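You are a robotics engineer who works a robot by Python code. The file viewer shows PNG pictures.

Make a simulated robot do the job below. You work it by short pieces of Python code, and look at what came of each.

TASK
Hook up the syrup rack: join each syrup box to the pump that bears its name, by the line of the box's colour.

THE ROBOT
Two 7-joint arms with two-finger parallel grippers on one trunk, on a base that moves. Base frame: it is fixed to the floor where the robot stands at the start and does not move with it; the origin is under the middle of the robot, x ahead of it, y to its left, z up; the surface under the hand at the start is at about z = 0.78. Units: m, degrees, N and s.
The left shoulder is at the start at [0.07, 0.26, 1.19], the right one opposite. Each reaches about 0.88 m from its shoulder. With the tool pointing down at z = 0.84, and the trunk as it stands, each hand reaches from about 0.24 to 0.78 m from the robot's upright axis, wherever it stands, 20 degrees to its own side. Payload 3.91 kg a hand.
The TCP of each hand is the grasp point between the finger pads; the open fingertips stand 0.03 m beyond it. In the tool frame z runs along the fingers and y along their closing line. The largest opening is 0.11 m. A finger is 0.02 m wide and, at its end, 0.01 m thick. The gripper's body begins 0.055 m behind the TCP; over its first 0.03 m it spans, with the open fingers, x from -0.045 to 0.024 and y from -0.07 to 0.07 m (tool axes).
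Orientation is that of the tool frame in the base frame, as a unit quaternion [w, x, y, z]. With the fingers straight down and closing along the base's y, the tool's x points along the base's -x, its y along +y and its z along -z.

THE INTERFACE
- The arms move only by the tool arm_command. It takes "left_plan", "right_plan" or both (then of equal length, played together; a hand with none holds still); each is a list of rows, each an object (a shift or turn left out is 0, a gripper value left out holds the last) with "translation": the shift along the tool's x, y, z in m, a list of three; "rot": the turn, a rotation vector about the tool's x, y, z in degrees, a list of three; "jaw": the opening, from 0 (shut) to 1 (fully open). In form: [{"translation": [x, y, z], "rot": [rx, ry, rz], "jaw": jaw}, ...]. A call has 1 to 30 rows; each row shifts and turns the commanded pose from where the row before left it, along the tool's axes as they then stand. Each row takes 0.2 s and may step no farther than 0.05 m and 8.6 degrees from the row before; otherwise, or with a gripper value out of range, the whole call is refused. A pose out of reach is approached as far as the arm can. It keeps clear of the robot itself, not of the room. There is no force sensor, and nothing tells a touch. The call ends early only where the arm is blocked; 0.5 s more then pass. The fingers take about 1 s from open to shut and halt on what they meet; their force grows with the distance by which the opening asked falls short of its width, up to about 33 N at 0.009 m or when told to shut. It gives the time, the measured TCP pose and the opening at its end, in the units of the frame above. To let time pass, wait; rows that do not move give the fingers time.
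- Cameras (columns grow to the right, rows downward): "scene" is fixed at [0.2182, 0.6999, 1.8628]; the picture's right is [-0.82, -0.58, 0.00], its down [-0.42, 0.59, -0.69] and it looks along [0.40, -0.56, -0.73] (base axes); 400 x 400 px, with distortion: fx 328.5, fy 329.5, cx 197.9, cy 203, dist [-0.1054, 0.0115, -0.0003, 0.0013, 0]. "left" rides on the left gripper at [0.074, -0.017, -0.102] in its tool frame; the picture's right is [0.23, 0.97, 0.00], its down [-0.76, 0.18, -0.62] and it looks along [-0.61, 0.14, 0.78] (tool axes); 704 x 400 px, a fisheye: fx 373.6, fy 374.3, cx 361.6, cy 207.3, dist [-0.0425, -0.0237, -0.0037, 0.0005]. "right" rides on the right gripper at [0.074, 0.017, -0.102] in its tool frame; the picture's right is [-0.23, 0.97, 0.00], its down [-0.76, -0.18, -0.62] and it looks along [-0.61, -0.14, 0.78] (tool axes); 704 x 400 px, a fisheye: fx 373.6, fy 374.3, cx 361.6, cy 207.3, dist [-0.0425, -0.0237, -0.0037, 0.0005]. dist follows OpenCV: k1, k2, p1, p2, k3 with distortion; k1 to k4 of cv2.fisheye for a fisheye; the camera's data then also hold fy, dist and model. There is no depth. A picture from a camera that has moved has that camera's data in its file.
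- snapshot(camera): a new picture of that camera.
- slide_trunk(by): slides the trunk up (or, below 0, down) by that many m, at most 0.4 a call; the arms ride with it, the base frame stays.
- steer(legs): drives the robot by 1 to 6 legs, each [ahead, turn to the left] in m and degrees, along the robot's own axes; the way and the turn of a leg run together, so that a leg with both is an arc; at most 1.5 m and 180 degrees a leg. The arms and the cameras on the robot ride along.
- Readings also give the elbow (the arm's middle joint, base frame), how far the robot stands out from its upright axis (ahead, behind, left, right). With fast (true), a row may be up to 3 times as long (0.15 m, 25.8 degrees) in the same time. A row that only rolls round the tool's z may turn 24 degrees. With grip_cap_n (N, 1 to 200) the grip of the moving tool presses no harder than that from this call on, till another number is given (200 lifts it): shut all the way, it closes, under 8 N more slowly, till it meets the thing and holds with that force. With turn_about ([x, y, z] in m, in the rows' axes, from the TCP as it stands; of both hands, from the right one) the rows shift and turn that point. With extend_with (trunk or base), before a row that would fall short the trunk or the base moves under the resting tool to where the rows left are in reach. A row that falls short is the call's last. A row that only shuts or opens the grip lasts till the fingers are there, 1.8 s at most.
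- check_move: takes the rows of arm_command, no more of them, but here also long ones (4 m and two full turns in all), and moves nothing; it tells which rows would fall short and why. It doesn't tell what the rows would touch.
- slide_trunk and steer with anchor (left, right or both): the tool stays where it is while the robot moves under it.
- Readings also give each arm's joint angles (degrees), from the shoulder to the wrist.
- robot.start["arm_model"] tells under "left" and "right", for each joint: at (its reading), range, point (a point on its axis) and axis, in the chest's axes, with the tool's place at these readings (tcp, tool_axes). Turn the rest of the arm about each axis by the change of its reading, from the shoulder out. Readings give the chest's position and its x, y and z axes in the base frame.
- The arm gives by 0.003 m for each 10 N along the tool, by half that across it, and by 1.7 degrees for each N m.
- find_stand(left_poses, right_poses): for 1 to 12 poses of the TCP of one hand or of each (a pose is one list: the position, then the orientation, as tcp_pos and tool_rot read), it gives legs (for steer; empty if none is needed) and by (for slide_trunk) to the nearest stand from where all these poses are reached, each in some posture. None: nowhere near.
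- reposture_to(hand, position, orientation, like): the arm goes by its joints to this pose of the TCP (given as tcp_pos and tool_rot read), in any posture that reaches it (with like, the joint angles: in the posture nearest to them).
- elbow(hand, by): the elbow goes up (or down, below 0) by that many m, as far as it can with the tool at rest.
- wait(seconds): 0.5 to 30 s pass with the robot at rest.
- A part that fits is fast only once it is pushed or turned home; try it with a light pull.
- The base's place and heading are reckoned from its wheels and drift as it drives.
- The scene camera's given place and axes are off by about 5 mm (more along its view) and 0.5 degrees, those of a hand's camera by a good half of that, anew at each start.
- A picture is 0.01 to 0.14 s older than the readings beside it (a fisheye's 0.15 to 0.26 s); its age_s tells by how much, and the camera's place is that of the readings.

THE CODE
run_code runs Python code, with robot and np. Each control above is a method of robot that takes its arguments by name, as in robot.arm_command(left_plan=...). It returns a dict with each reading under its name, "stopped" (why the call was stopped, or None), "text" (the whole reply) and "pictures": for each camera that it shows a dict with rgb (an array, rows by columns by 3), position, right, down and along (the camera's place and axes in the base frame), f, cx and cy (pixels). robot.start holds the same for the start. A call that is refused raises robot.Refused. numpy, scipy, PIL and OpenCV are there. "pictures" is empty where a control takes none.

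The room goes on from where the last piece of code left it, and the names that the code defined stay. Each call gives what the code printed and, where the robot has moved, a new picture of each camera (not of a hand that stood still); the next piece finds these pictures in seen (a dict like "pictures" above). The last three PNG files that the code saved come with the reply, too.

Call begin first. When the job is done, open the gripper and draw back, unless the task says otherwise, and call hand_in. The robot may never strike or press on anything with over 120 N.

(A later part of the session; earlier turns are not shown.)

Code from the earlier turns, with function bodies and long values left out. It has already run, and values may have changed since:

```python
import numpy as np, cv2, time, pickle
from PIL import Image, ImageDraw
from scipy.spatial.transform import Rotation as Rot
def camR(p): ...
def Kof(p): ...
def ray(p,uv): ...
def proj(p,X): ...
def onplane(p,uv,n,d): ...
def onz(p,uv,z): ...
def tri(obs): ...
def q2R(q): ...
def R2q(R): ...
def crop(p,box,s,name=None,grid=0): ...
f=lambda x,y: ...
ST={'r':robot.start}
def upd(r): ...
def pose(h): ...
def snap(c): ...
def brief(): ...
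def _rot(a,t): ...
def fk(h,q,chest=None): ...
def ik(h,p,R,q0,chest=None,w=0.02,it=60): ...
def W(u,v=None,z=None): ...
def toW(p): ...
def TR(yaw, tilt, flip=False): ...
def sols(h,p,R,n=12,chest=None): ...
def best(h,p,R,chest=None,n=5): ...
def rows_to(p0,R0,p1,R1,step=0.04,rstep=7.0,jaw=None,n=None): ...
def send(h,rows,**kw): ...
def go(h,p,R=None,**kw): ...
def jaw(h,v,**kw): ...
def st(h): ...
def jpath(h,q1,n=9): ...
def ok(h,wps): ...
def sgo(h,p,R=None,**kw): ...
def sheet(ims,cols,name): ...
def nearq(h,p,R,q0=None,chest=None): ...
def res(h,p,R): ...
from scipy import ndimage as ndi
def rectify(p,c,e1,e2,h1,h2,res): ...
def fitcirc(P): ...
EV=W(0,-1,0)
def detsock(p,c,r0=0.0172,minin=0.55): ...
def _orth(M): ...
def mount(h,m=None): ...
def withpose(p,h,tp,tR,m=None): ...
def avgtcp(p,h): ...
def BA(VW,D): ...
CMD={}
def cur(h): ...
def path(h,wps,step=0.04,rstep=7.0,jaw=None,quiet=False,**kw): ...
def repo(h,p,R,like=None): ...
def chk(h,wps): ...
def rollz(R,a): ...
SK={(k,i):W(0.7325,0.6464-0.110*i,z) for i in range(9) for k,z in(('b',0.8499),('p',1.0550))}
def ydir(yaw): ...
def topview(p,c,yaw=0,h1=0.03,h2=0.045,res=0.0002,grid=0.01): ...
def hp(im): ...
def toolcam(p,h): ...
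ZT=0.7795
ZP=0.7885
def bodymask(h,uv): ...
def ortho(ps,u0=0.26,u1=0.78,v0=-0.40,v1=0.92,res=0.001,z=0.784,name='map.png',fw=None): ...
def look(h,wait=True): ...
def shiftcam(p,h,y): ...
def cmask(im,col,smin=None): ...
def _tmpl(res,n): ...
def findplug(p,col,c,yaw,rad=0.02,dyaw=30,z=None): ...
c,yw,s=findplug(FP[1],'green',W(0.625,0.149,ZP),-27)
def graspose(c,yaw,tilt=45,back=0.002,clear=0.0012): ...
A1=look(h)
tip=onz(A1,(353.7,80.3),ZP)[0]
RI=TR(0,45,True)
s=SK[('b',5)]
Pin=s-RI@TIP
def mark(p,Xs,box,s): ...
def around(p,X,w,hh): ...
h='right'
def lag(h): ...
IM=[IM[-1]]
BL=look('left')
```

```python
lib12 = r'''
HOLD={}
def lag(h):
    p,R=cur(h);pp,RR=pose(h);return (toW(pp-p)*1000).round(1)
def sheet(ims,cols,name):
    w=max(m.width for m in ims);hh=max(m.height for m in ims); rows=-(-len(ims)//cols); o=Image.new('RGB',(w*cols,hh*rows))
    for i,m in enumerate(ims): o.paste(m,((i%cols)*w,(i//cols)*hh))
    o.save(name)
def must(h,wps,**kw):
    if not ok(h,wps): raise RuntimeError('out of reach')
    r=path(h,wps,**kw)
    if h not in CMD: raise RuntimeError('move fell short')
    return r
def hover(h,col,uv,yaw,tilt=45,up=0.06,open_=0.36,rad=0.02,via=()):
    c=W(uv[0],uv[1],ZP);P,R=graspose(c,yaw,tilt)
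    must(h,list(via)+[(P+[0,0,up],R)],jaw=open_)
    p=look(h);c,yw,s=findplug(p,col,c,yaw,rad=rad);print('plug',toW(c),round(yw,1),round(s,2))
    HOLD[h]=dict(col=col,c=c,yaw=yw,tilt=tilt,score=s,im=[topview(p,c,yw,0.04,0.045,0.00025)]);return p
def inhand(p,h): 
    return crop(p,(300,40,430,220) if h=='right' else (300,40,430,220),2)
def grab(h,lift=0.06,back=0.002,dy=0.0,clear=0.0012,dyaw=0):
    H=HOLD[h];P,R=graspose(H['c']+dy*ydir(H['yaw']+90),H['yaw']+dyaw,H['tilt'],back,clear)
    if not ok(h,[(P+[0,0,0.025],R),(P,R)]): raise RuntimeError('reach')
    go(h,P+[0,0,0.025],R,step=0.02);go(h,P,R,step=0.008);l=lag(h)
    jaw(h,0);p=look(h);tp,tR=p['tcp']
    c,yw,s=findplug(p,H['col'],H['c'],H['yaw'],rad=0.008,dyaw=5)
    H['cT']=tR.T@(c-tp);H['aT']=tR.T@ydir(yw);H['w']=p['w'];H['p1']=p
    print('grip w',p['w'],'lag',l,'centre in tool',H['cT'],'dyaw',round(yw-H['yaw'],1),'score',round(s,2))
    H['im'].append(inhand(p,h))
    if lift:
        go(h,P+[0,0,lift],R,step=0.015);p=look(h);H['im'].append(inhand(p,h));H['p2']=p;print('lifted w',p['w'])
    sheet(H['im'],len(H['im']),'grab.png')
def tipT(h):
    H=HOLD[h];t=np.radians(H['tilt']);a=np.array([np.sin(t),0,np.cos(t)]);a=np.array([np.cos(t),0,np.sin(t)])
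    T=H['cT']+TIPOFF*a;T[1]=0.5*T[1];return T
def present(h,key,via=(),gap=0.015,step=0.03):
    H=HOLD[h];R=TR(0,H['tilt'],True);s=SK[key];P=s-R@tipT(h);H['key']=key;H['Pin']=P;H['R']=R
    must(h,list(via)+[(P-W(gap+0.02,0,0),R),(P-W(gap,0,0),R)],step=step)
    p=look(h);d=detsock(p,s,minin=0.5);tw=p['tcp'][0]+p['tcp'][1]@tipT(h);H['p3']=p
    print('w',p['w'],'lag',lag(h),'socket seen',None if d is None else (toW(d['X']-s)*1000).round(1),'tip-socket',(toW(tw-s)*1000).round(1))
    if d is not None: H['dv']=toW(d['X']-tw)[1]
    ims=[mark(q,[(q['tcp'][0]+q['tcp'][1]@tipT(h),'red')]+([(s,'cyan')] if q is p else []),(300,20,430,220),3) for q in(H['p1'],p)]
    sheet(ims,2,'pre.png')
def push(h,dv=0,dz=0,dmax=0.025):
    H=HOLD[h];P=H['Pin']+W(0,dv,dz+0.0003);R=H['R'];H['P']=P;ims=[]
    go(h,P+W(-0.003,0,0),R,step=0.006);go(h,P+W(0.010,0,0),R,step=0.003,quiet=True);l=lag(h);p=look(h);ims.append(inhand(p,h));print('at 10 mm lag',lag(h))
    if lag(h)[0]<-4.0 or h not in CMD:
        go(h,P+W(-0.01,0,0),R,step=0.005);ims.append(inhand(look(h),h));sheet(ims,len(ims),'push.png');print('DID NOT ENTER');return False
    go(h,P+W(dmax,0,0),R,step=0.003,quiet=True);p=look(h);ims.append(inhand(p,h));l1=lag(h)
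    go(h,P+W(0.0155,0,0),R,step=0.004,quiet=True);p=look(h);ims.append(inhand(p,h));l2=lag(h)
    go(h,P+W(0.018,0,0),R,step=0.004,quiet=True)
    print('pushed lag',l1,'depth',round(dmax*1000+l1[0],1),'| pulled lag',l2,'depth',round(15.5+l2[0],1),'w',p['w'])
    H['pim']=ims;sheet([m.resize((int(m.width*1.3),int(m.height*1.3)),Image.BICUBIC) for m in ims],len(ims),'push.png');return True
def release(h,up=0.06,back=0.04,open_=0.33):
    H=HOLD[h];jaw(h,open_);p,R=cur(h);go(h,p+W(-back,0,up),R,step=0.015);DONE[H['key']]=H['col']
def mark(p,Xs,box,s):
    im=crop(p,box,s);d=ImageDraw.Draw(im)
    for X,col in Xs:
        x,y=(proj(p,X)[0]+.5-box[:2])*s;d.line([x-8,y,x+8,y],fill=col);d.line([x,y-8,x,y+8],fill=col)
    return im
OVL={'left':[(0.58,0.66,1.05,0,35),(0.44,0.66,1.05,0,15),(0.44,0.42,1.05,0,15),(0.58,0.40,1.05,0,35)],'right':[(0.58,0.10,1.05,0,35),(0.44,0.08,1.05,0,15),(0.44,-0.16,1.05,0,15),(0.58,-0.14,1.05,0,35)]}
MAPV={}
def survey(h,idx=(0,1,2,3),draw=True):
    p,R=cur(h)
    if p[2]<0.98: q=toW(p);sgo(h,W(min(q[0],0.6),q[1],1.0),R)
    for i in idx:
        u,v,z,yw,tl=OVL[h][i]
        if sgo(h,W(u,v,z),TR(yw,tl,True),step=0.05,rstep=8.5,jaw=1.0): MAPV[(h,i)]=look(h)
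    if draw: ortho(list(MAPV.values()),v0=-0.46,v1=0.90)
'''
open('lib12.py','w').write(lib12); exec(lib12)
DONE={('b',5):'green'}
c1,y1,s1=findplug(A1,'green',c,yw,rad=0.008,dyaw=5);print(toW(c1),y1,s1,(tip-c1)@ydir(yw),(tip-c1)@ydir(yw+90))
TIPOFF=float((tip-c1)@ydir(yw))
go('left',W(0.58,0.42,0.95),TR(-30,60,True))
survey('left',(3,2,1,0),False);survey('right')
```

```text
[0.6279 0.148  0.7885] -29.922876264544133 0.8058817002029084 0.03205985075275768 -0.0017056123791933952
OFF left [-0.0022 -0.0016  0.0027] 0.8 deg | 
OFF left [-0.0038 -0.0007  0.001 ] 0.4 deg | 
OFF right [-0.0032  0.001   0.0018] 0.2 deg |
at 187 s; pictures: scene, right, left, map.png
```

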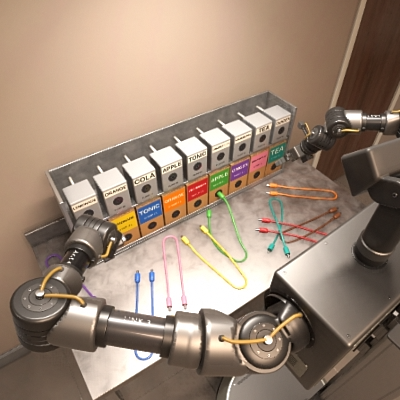

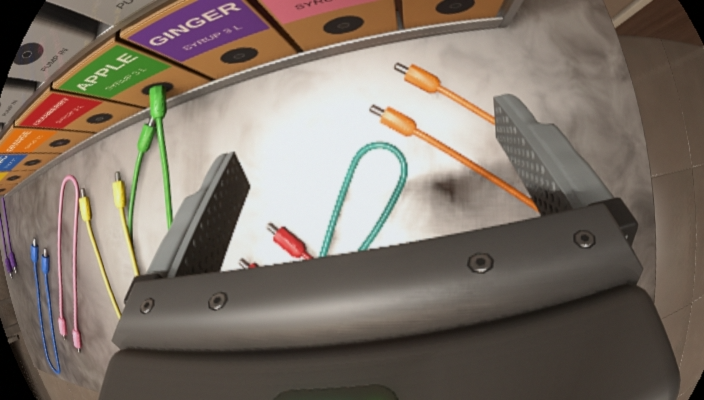

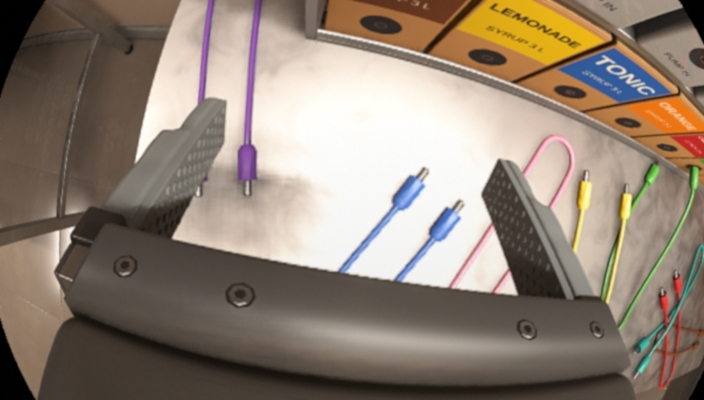

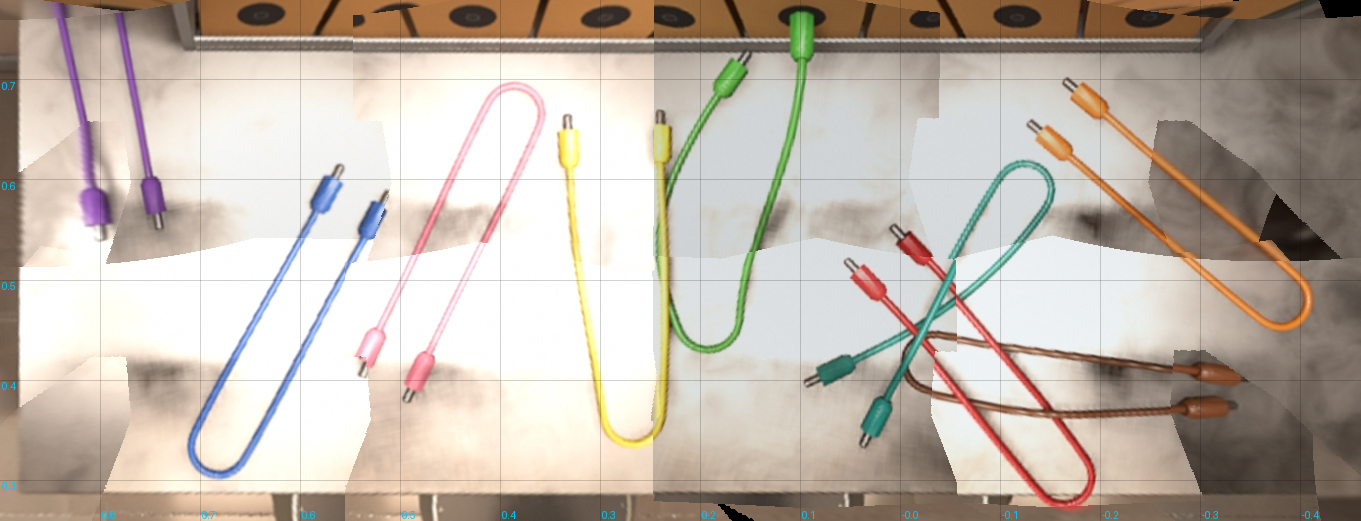

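```python
lib13 = r'''
ZC=ZT+0.0035
def cabpts(p,col,c,half=0.05,res=0.0005,smin=None):
    im,uv=rectify(p,c,EV,W(-1,0,0),half,half,res);m=cmask(im,col,smin)
    if 'hand' in p: m&=bodymask(p['hand'],uv)
    m=ndi.binary_opening(m,iterations=2);lab,n=ndi.label(m)
    if n==0: return np.zeros((0,3))
    sz=ndi.sum(m,lab,range(1,n+1));m=np.isin(lab,1+np.where(sz>200)[0]);j,i=np.nonzero(m)
    return c+np.outer(i*res-half,EV)+np.outer(j*res-half,W(-1,0,0))
def findleg(p,col,c,yaw):
    P=cabpts(p,col,c);c=P[np.linalg.norm(P-c,axis=1).argmin()]*0.5+c*0.5 if False else c
    q=P[np.linalg.norm(P-c,axis=1).argmin()]
    for _ in range(3): Q=P[np.linalg.norm(P-q,axis=1)<0.012];q=Q.mean(0)
    d=toW(np.linalg.svd(Q-q,full_matrices=False)[2][0]);y=np.degrees(np.arctan2(d[1],d[0]));y=yaw+(y-yaw+90)%180-90
    return q,y
def findapex(p,col,c,legyaw,half=0.04):
    P=cabpts(p,col,c,half);a=-ydir(legyaw);s=(P-c)@a;m=np.percentile(s,99.8);Q=P[s>m-0.007];q=Q.mean(0)
    return q+a*(m-0.0037-(q-c)@a)
def cabpose(c,yaw,tilt,clear=0.0005):
    R=TR(yaw,tilt,True);low=R@np.array([-0.0098 if tilt>3 else 0,0,0.0293]);P=np.array(c,float);P[2]=ZT+clear
    if tilt>3: P=P-ydir(yaw)*0.5*(0.003/np.tan(np.radians(tilt))-0.003*np.tan(np.radians(tilt)))
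    return P-low,R
def hoverc(h,col,uv,yaw,tilt=0,legyaw=None,up=0.06,open_=0.6,via=(),half=0.04):
    c=W(uv[0],uv[1],ZC);P,R=cabpose(c,yaw,tilt)
    off=ydir(yaw)*0.035 if tilt<15 else 0
    must(h,list(via)+[(P+[0,0,up]+off,R)],jaw=open_);p=look(h)
    if legyaw is None: c,yw=findleg(p,col,c,yaw)
    else: c=findapex(p,col,c,legyaw,half);yw=yaw
    print('cable',toW(c),round(yw,1));HOLD[h]=dict(col=col,c=c,yaw=yw,tilt=tilt,legyaw=legyaw,im=[topview(p,c,0,0.06,0.06,0.00033)]);HOLD[h]['im'][0].save('hov.png');return p
def grabc(h,open_=0.24,lift=0.04,clear=0.0005):
    H=HOLD[h];P,R=cabpose(H['c'],H['yaw'],H['tilt'],clear)
    must(h,[(P+[0,0,0.03],R)],jaw=open_,step=0.02);upd(robot.wait(seconds=0.5));must(h,[(P,R)],step=0.008);l=lag(h)
    jaw(h,0);p=look(h);H['im'].append(crop(p,(250,40,490,220),2));w=p['w']
    go(h,P+[0,0,lift],R,step=0.015);p=look(h);H['im'].append(crop(p,(250,40,490,220),2));print('lag',l,'w',w,p['w']);sheet(H['im'],3,'grab.png');H['P']=P;H['R']=R
'''
open('lib13.py','w').write(lib13); exec(lib13)
hoverc('left','pink',(0.655,0.425),-25,45,via=[(W(0.58,0.5,0.95),TR(-15,45,True))]);st('left')
```

```text
cable [0.6545 0.4244 0.783 ] -26.5
left W [0.6421 0.4311 0.8694] zdir [ 0.6454 -0.3012 -0.702 ] w 0.0657 q [79.4, 27.5, -119.3, 86.5, -12.5, -28.4, -71.0] elb [0.38 0.69 1.19] chest 1.2716
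at 190 s; pictures: scene, left, hov.png
```

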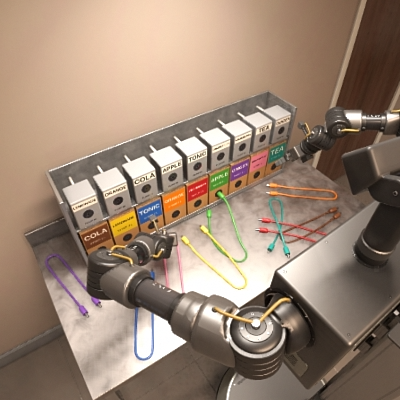

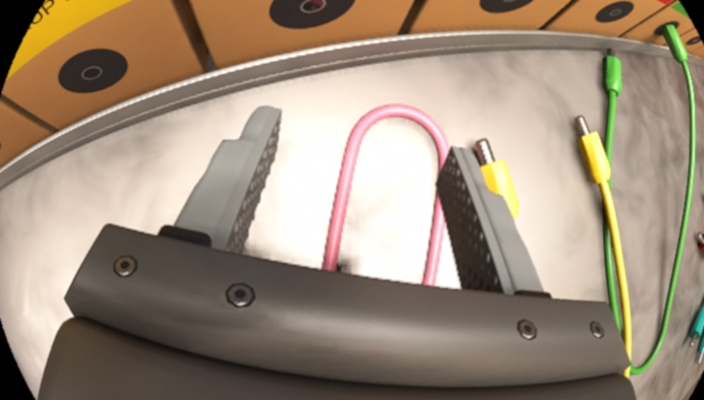

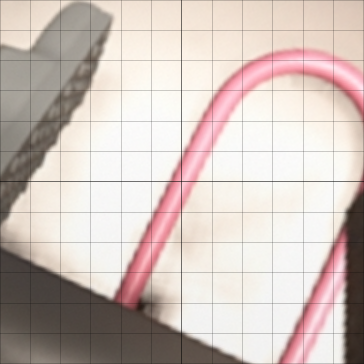

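```python
grabc('left',clear=0.0)
H=HOLD['left']
print(ok('left',[(W(0.52,0.47,1.0),H['R']),(W(0.50,0.47,1.17),TR(-25,35,True)),(W(0.47,0.21,1.17),TR(-15,35,True)),(W(0.52,0.19,1.0),TR(-5,45,True)),(W(0.59,0.19,0.83),TR(-5,45,True))]))
```

```text
lag [0.8 0.7 0.8] w 0.0064 0.0064
True
at 195 s; pictures: scene, left, grab.png
```

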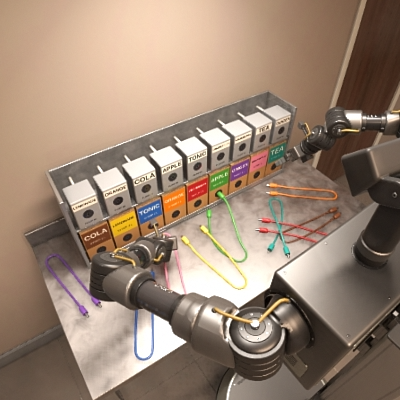

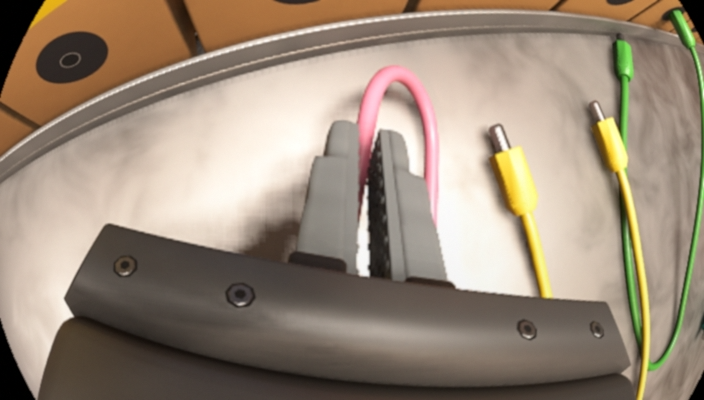

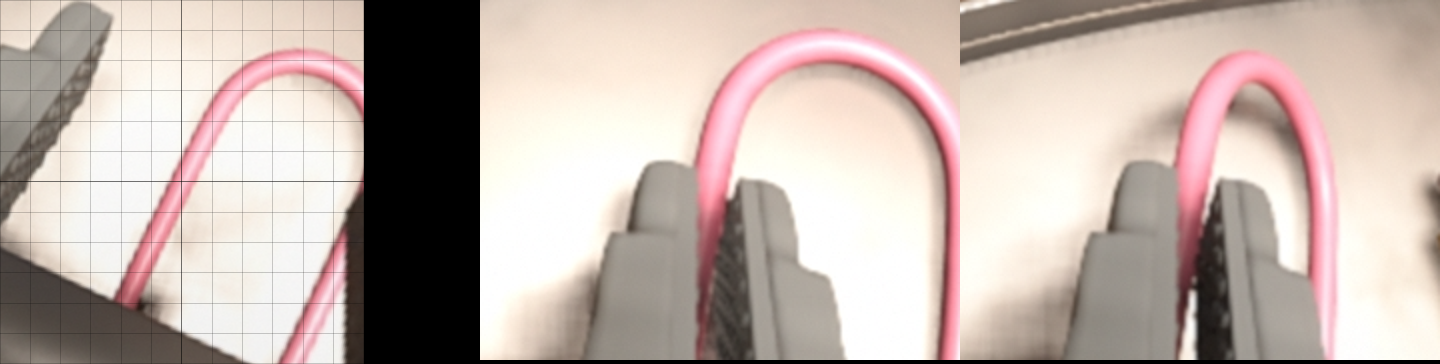

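```python
must('left',[(W(0.54,0.47,1.0),H['R']),(W(0.50,0.47,1.20),TR(-25,35,True))],step=0.025);upd(robot.wait(seconds=1.0));st('left')
sgo('right',W(0.56,0.05,1.05),TR(75,75,True));st('right')
p=look('scene');crop(p,(60,150,300,380),4,'s.png')
```

```text
left W [0.4994 0.4722 1.1999] zdir [ 0.5219 -0.2455 -0.8169] w 0.0064 q [131.2, 39.0, -113.8, 127.8, -56.4, -4.3, -26.6] elb [0.29 0.75 1.47] chest 1.2704
right W [0.5619 0.0491 1.05  ] zdir [ 0.2491  0.9327 -0.2609] w 0.1101 q [85.3, 58.5, -114.2, 97.2, 5.7, 32.5, -107.4] elb [ 0.29 -0.29  1.24] chest 1.27
at 206 s; pictures: scene, right, left, s.png
```

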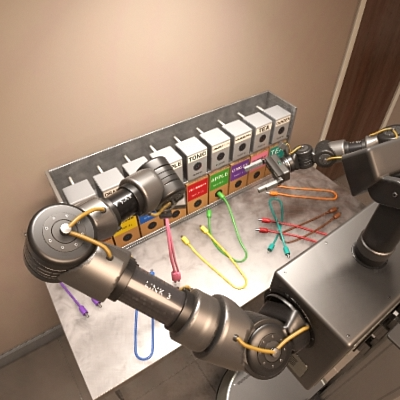

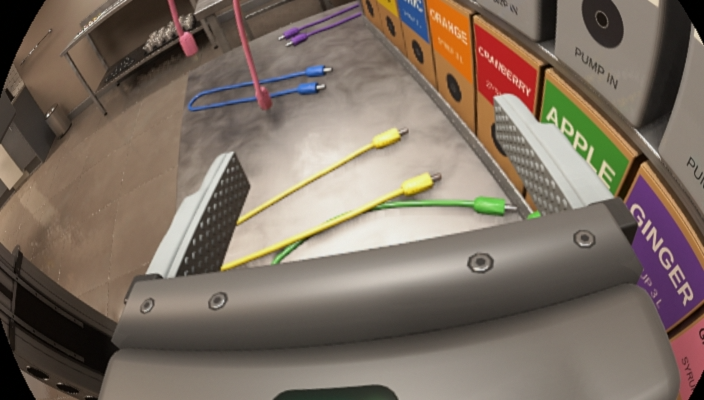

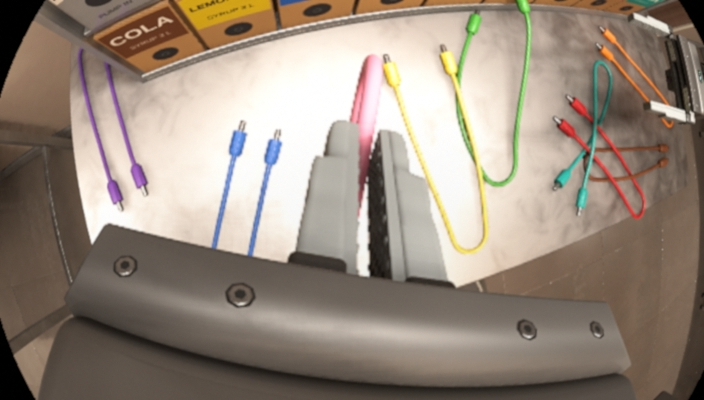

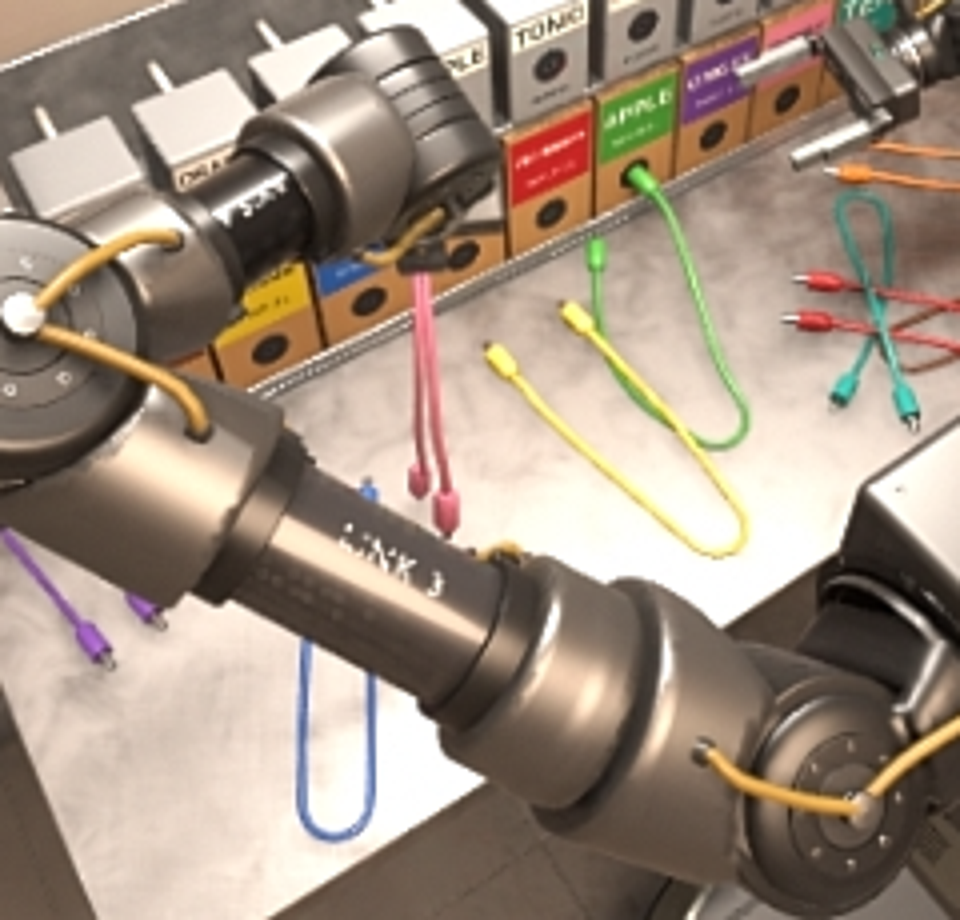

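```python
pr=look('right')
for a,b in(((188,43),(171.7,278)),((263,98),(164.5,270))):
    X,e=tri([(pr,a),(p,b)]);print(toW(X),e)
print(ok('right',[(W(0.56,-0.10,1.05),TR(75,70,True))]))
go('right',W(0.56,-0.12,1.05),TR(75,70,True))
must('left',[(W(0.45,0.18,1.20),TR(-10,35,True))],step=0.02);upd(robot.wait(seconds=1.5));st('left')
```

```text
[0.4187 0.5152 0.9751] [array([ 1.1, -1.5]), array([0.7, 0.6])]
[0.507  0.4851 0.8498] [array([  8.3, -11.8]), array([4.8, 4.3])]
True
left W [0.4515 0.1805 1.2006] zdir [ 0.5703 -0.1012 -0.8152] w 0.0064 q [133.9, -14.1, -104.1, 105.8, -66.4, 0.9, 20.8] elb [0.31 0.42 1.52] chest 1.2762
at 220 s; pictures: scene, right, left
```

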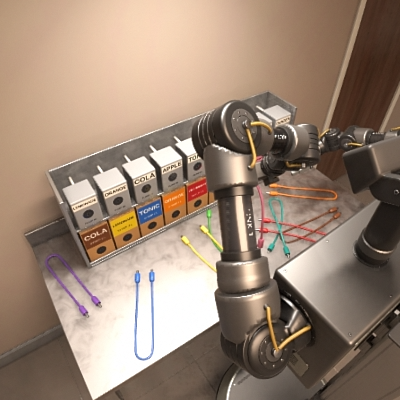

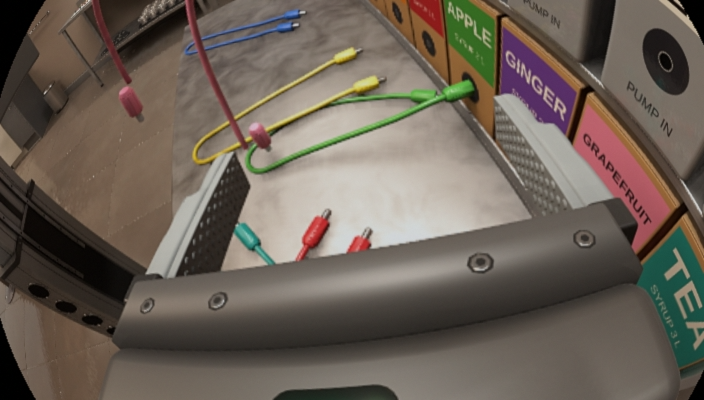

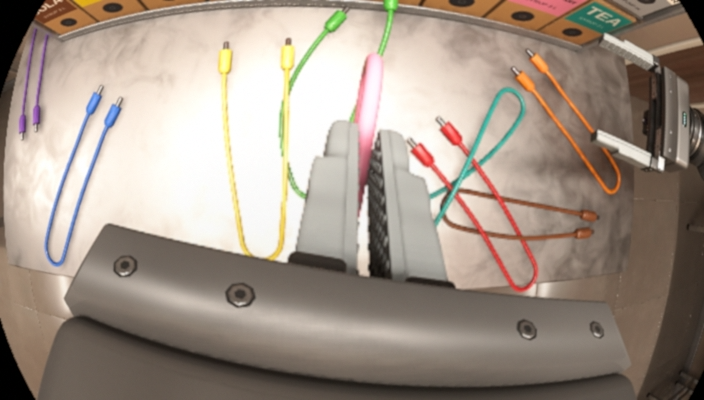

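```python
ims=[]
for i in range(4):
    q=look('right');ims.append(crop(q,(100,0,320,200),1.6))
sheet(ims,4,'r.png');print(ST['r']['clock'])
```

```text
228.6
at 229 s; pictures: scene, r.png
```

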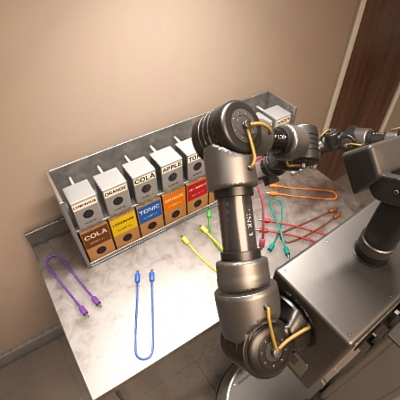

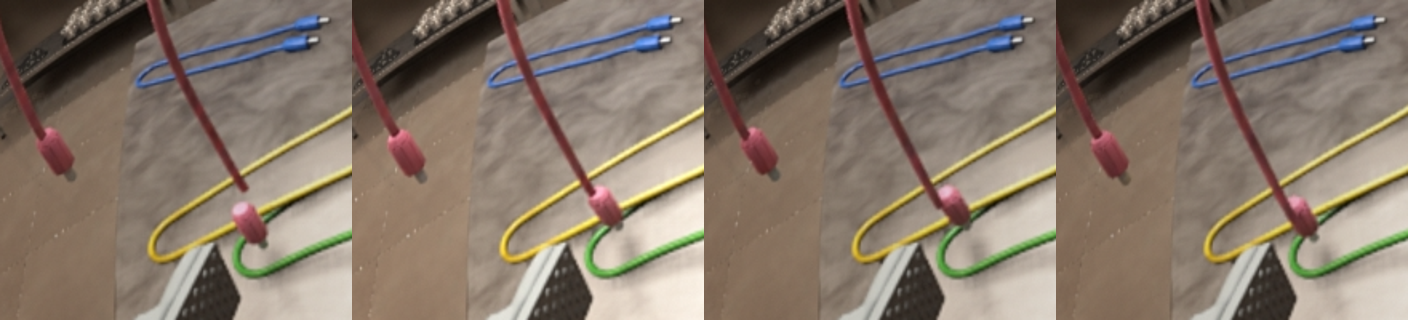

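```python
wps=[(W(0.38,0.18,1.17),TR(-10,30,True)),(W(0.39,0.18,1.125),TR(-10,30,True)),(W(0.45,0.18,1.06),TR(-10,35,True)),(W(0.52,0.18,0.96),TR(-10,42,True)),(W(0.565,0.18,0.87),TR(-10,45,True))]
if ok('left',wps): path('left',wps,step=0.02)
st('left')
```

```text
left W [0.566  0.1795 0.8693] zdir [ 0.7031 -0.1228 -0.7004] w 0.0064 q [77.5, -12.9, -116.8, 72.9, -49.1, -48.7, -20.5] elb [0.4  0.43 1.18] chest 1.2764
at 239 s; pictures: scene, left
```

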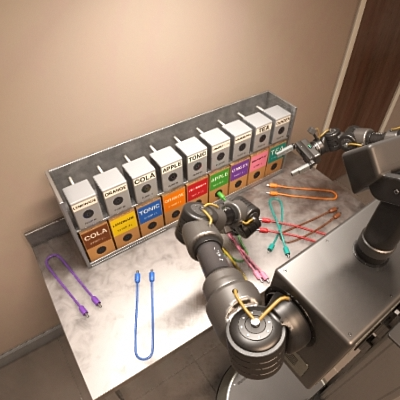

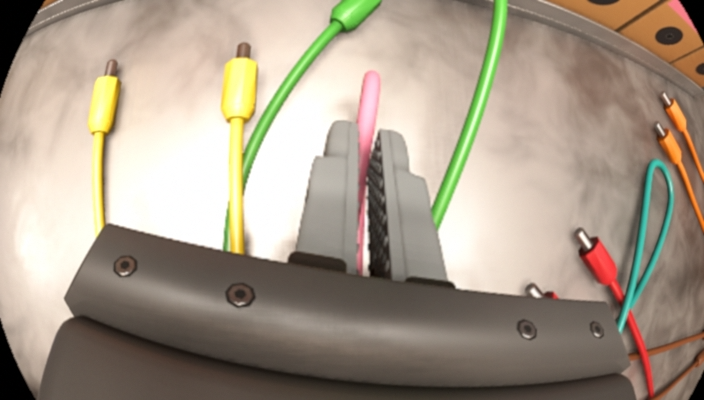

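```python
R=TR(-10,45,True)
must('left',[(W(0.575,0.150,0.865),R),(W(0.578,0.155,0.848),R),(W(0.58,0.180,0.830),R),(W(0.58,0.190,0.814),R)],step=0.012)
a=look('left');jaw('left',0.2);b=look('left')
must('left',[(W(0.57,0.19,0.93),R)],step=0.02)
sheet([crop(x,(200,0,550,290),2) for x in(a,b)],2,'l.png')
```

```text
at 245 s; pictures: scene, left, l.png
```

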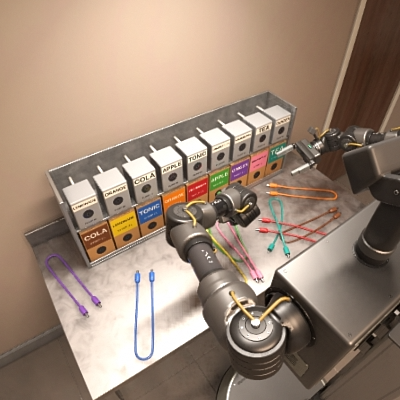

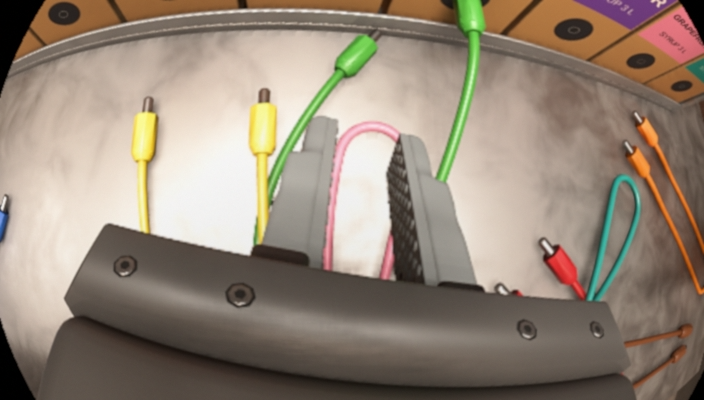

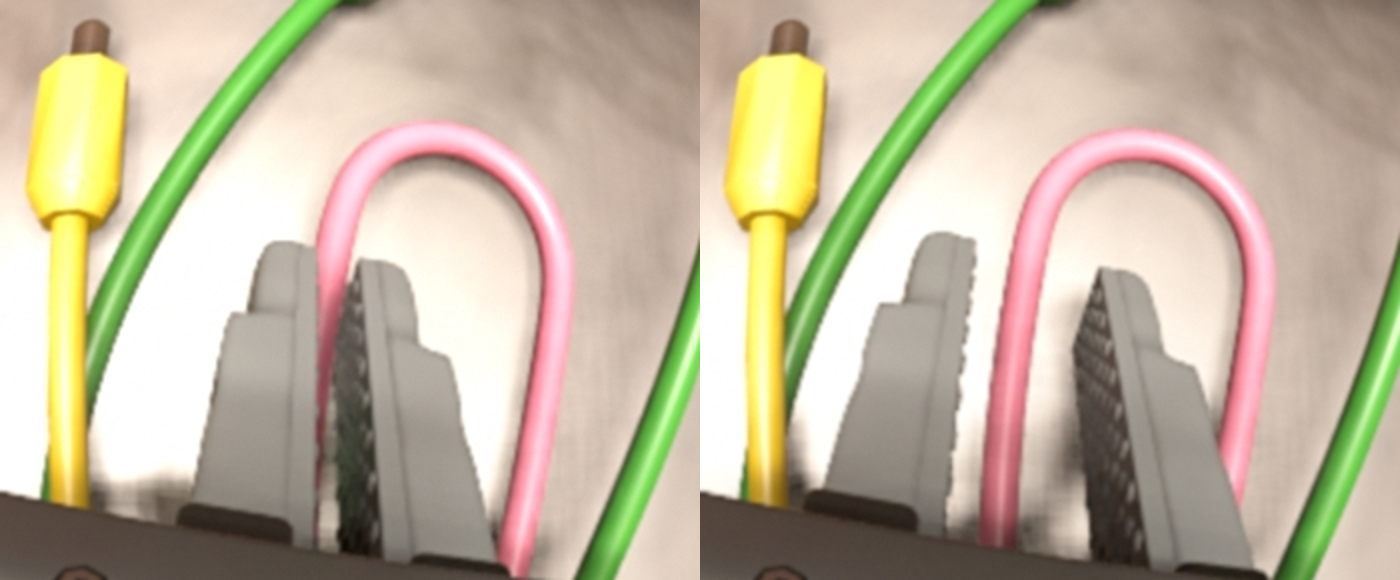

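```python
hover('left','blue',(0.558,0.526),-28,via=[(W(0.56,0.35,0.93),TR(-15,45,True))])
if HOLD['left']['score']>0.7: grab('left',lift=0.05)
```

```text
plug [0.5596 0.5291 0.7885] -28.8 0.83
grip w 0.0179 lag [ 0.  -2.2  0.4] centre in tool [-0.0012  0.0015  0.0269] dyaw 1.9 score 0.79
lifted w 0.0179
at 253 s; pictures: scene, left, grab.png
```

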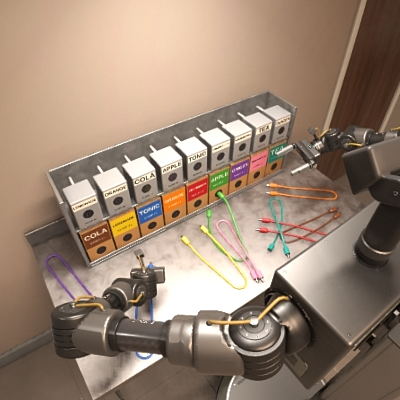

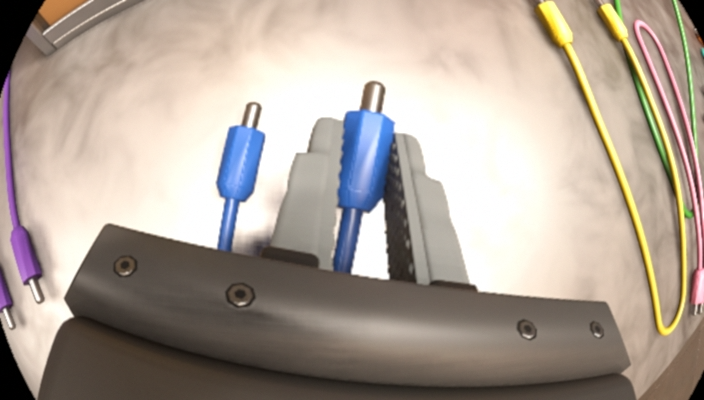

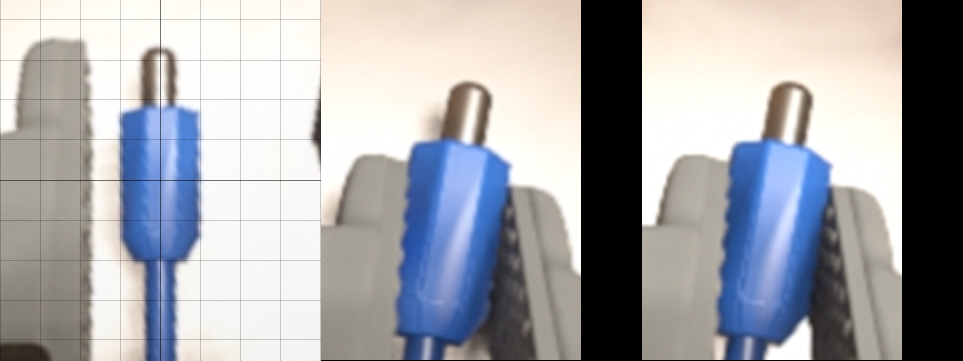

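```python
h='left';H=HOLD[h];p=H['p1'];t=onz(p,(374.3,81.3),ZP)[0];tp,tR=p['tcp'];print(tR.T@(t-tp),tipT(h))
lib14 = r'''
YTIP={'right':0.0007,'left':0.0}
def tipT(h):
    H=HOLD[h]
    if 'T' in H: return H['T']
    t=np.radians(H['tilt']);a=np.array([np.cos(t),0,np.sin(t)])
    T=H['cT']+TIPOFF*a;T[1]=YTIP[h];return T
'''
open('lib14.py','w').write(lib14); exec(lib14)
YTIP['left']=float((tR.T@(t-tp))[1])
present(h,('b',2),via=[(W(0.56,0.40,0.86),TR(-15,45,True)),(W(0.58,0.37,0.87),TR(0,45,True))],step=0.02)
```

```text
[ 0.0213 -0.0002  0.0494] [0.0215 0.0007 0.0495]
w 0.0179 lag [ 0.6 -1.7 -0.5] socket seen [0.  0.2 0.3] tip-socket [-14.6  -0.8  -0.1]
at 257 s; pictures: scene, left, pre.png
```

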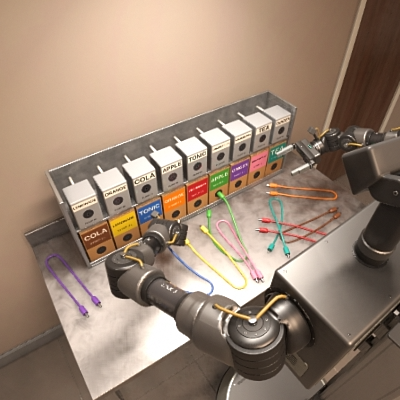

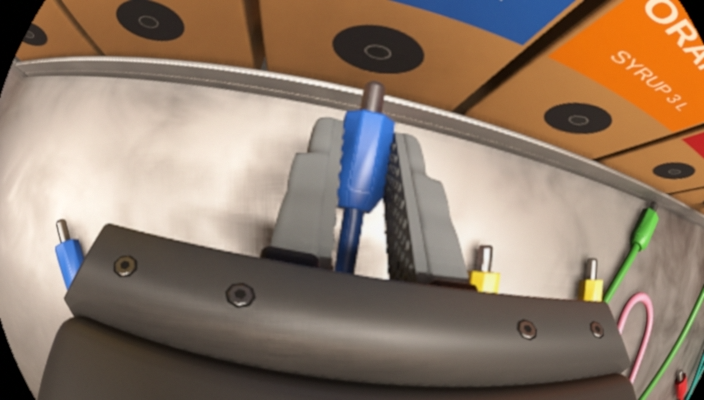

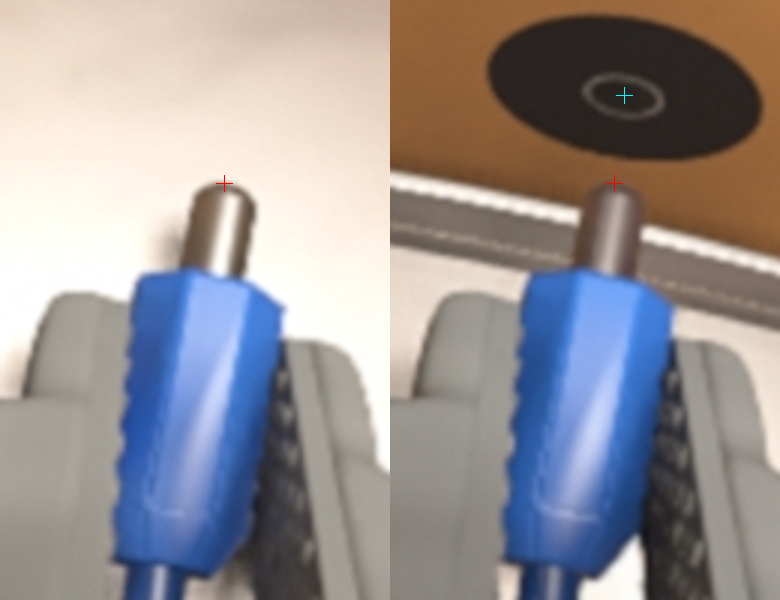

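```python
push('left',dv=0.0004)
```

```text
at 10 mm lag [-1.2 -0.6 -1.6]
pushed lag [-5.1  0.5 -1.3] depth 19.9 | pulled lag [ 4.2  0.5 -1.6] depth 19.7 w 0.0179
at 264 s; pictures: scene, left, push.png
```

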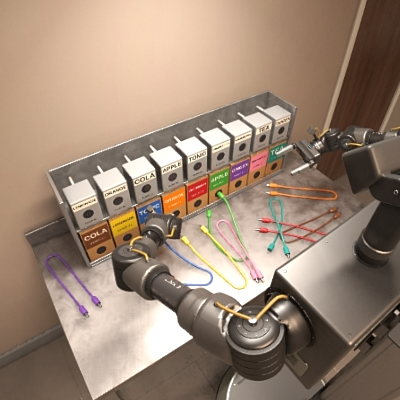

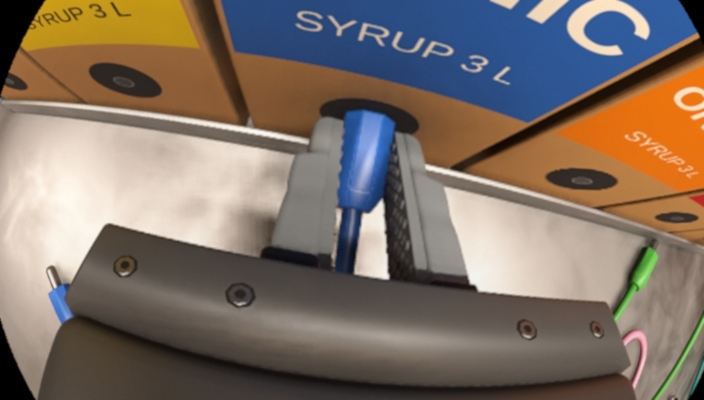

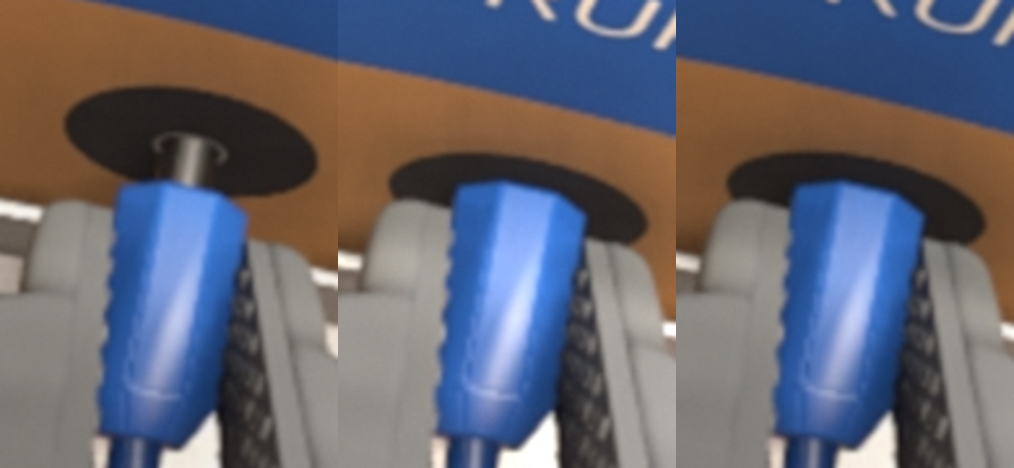

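```python
lib12=lib12.replace("P+W(0.0155,0,0)","P+W(0.0168,0,0)").replace("15.5+l2","16.8+l2").replace("P+W(0.018,0,0)","P+W(0.019,0,0)")
open('lib12.py','w').write(lib12);_H=HOLD;_M=MAPV;exec(lib12);exec(lib14.replace("YTIP={'right':0.0007,'left':0.0}",""));HOLD=_H;MAPV=_M
release('left');survey('left',(3,2,1,0),False);survey('right',(0,1))
```

```text
at 280 s; pictures: scene, right, left, map.png
```

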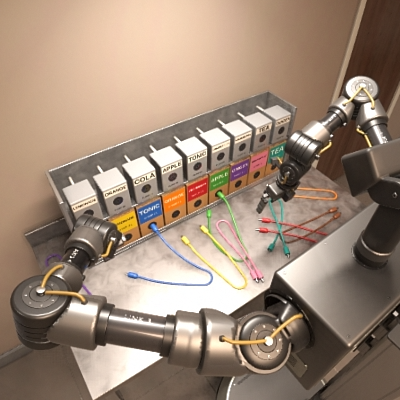

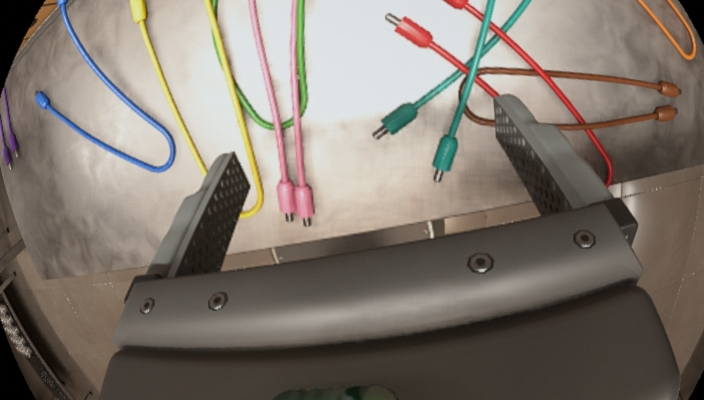

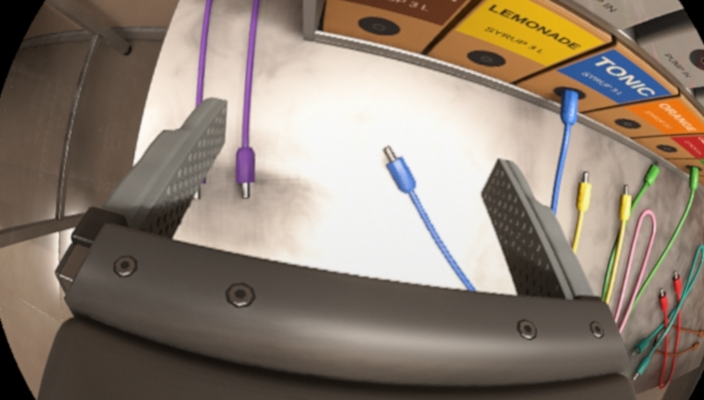

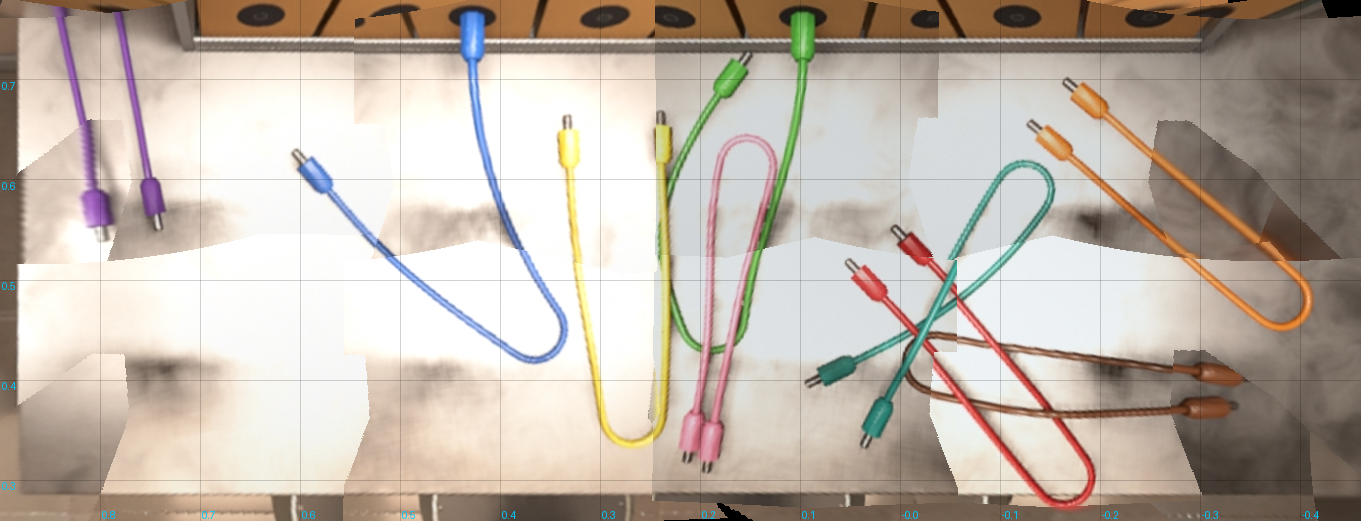

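```python
lib15 = r'''
def place(h,uv,yaw,via=(),up=0.04,open_=0.33,away=0.08,step=0.02):
    H=HOLD[h];P,R=graspose(W(uv[0],uv[1],ZP),yaw,H['tilt'],clear=0.0018)
    must(h,list(via)+[(P+[0,0,up],R)],step=step);must(h,[(P,R)],step=0.01);jaw(h,open_);must(h,[(P+[0,0,away],R)],step=0.02)
'''
open('lib15.py','w').write(lib15); exec(lib15)
hover('left','blue',(0.603,0.582),42,via=[(W(0.56,0.58,0.95),TR(20,45,True))])
if HOLD['left']['score']>0.7:
    grab('left',lift=0.02); place('left',(0.63,0.478),12,up=0.02)
```

```text
OFF left [ 0.0027 -0.0031 -0.0007] 0.4 deg | 
plug [0.605  0.5858 0.7885] 40.5 0.88
grip w 0.0183 lag [-0.5 -1.9 -0.5] centre in tool [0.0002 0.0009 0.0278] dyaw 1.8 score 0.81
lifted w 0.0183
at 292 s; pictures: scene, left, grab.png
```

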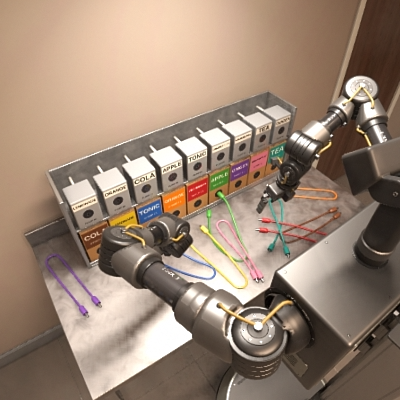

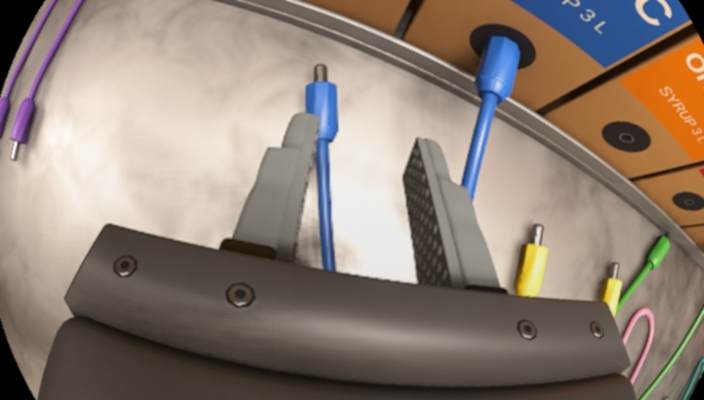

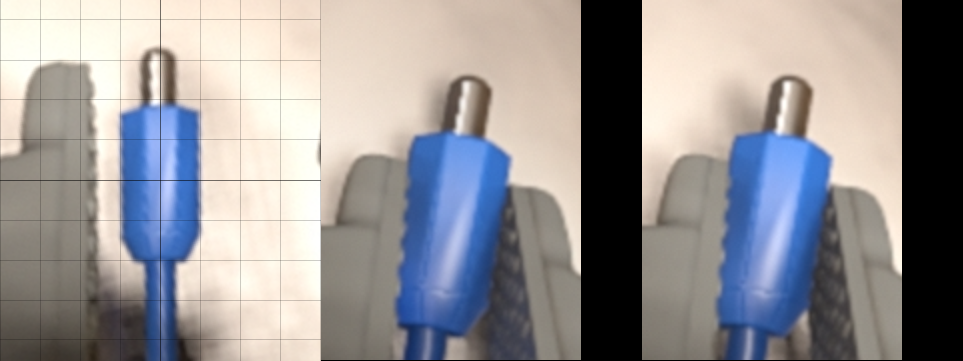

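```python
for yw in(-90,90): print(yw,ok('left',[(W(0.45,0.36,0.95),TR(yw/3,20,True)),(W(0.337,0.265,0.87),TR(yw,0,True)),(W(0.337,0.265,0.81),TR(yw,0,True)),(W(0.50,0.29,1.15),TR(yw,0,True)),(W(0.52,0.58,1.15),TR(yw,0,True)),(W(0.35,0.58,0.82),TR(yw,0,True))]))
go('right',W(0.52,-0.1,1.05),TR(0,30,True))
hoverc('left','yellow',(0.338,0.266),-88,0,legyaw=3,via=[(W(0.45,0.36,0.95),TR(-30,20,True))]);st('left')
```

```text
-90 True
90 True
OFF left [ 0.0029 -0.0032  0.0006] 0.4 deg | 
cable [0.3374 0.263  0.783 ] -88
left W [0.3423 0.2278 0.87  ] zdir [ 0.0012 -0.0055 -1.    ] w 0.066 q [88.1, -14.0, -119.1, 100.8, -61.8, -7.2, -65.5] elb [0.41 0.42 1.25] chest 1.2753
at 299 s; pictures: scene, right, left, hov.png
```

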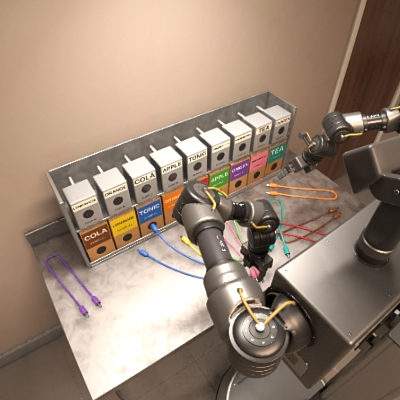

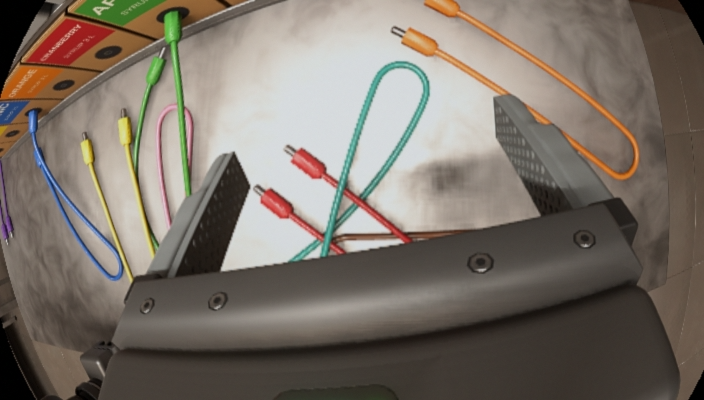

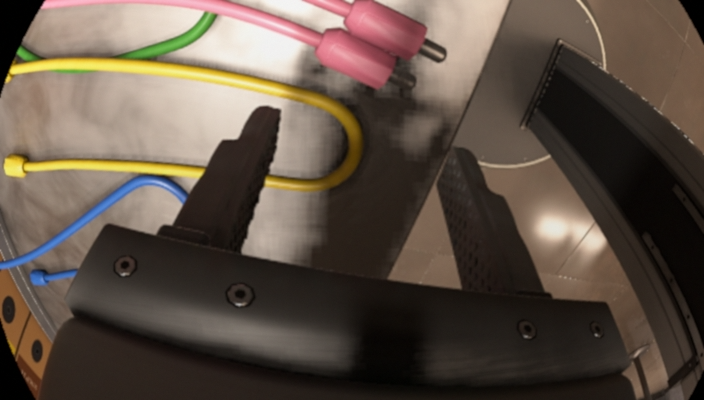

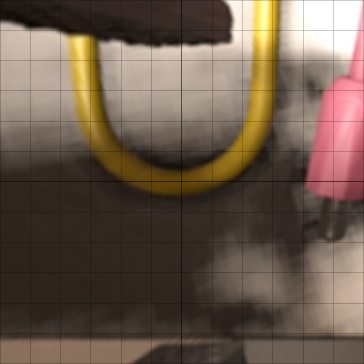

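```python
lib16 = r'''
def arc(u0,v0,legyaw,R,down=False):
    f=np.array([np.cos(np.radians(legyaw)),np.sin(np.radians(legyaw))])
    pts=[(0.012,0.06),(0.05,0.15),(0.11,0.23),(0.17,0.285),(0.20,0.33)]
    w=[(W(u0+a*f[0],v0+a*f[1],0.809+b),R) for a,b in pts]
    return w[::-1]+[(W(u0,v0,0.8115),R)] if down else w
'''
open('lib16.py','w').write(lib16); exec(lib16)
h='left';grabc(h,lift=0.03)
assert ST['r']['left_gripper_width']>0.004
R=HOLD[h]['R'];R2=TR(-90,0,True)
up=arc(0.337,0.263,3,R);dn=arc(0.345,0.575,0,R2,True)
wps=up[:-1]+[(W(0.48,0.28,1.16),R),(W(0.48,0.575,1.16),R2)]+dn
assert ok(h,wps)
path(h,up[:-1]+[(W(0.48,0.28,1.16),R),(W(0.48,0.575,1.16),R2)],step=0.025)
s1=look('scene',False)
path(h,dn,step=0.02);jaw(h,0.22);go(h,W(0.345,0.575,0.90),R2,step=0.02)
crop(s1,(40,170,280,380),3,'s.png')
```

```text
OFF left [ 0.0033 -0.0024 -0.0009] 0.4 deg | 
lag [ 3.3 -2.4 -0.9] w 0.0065 0.0065
at 320 s; pictures: scene, left, grab.png, s.png
```

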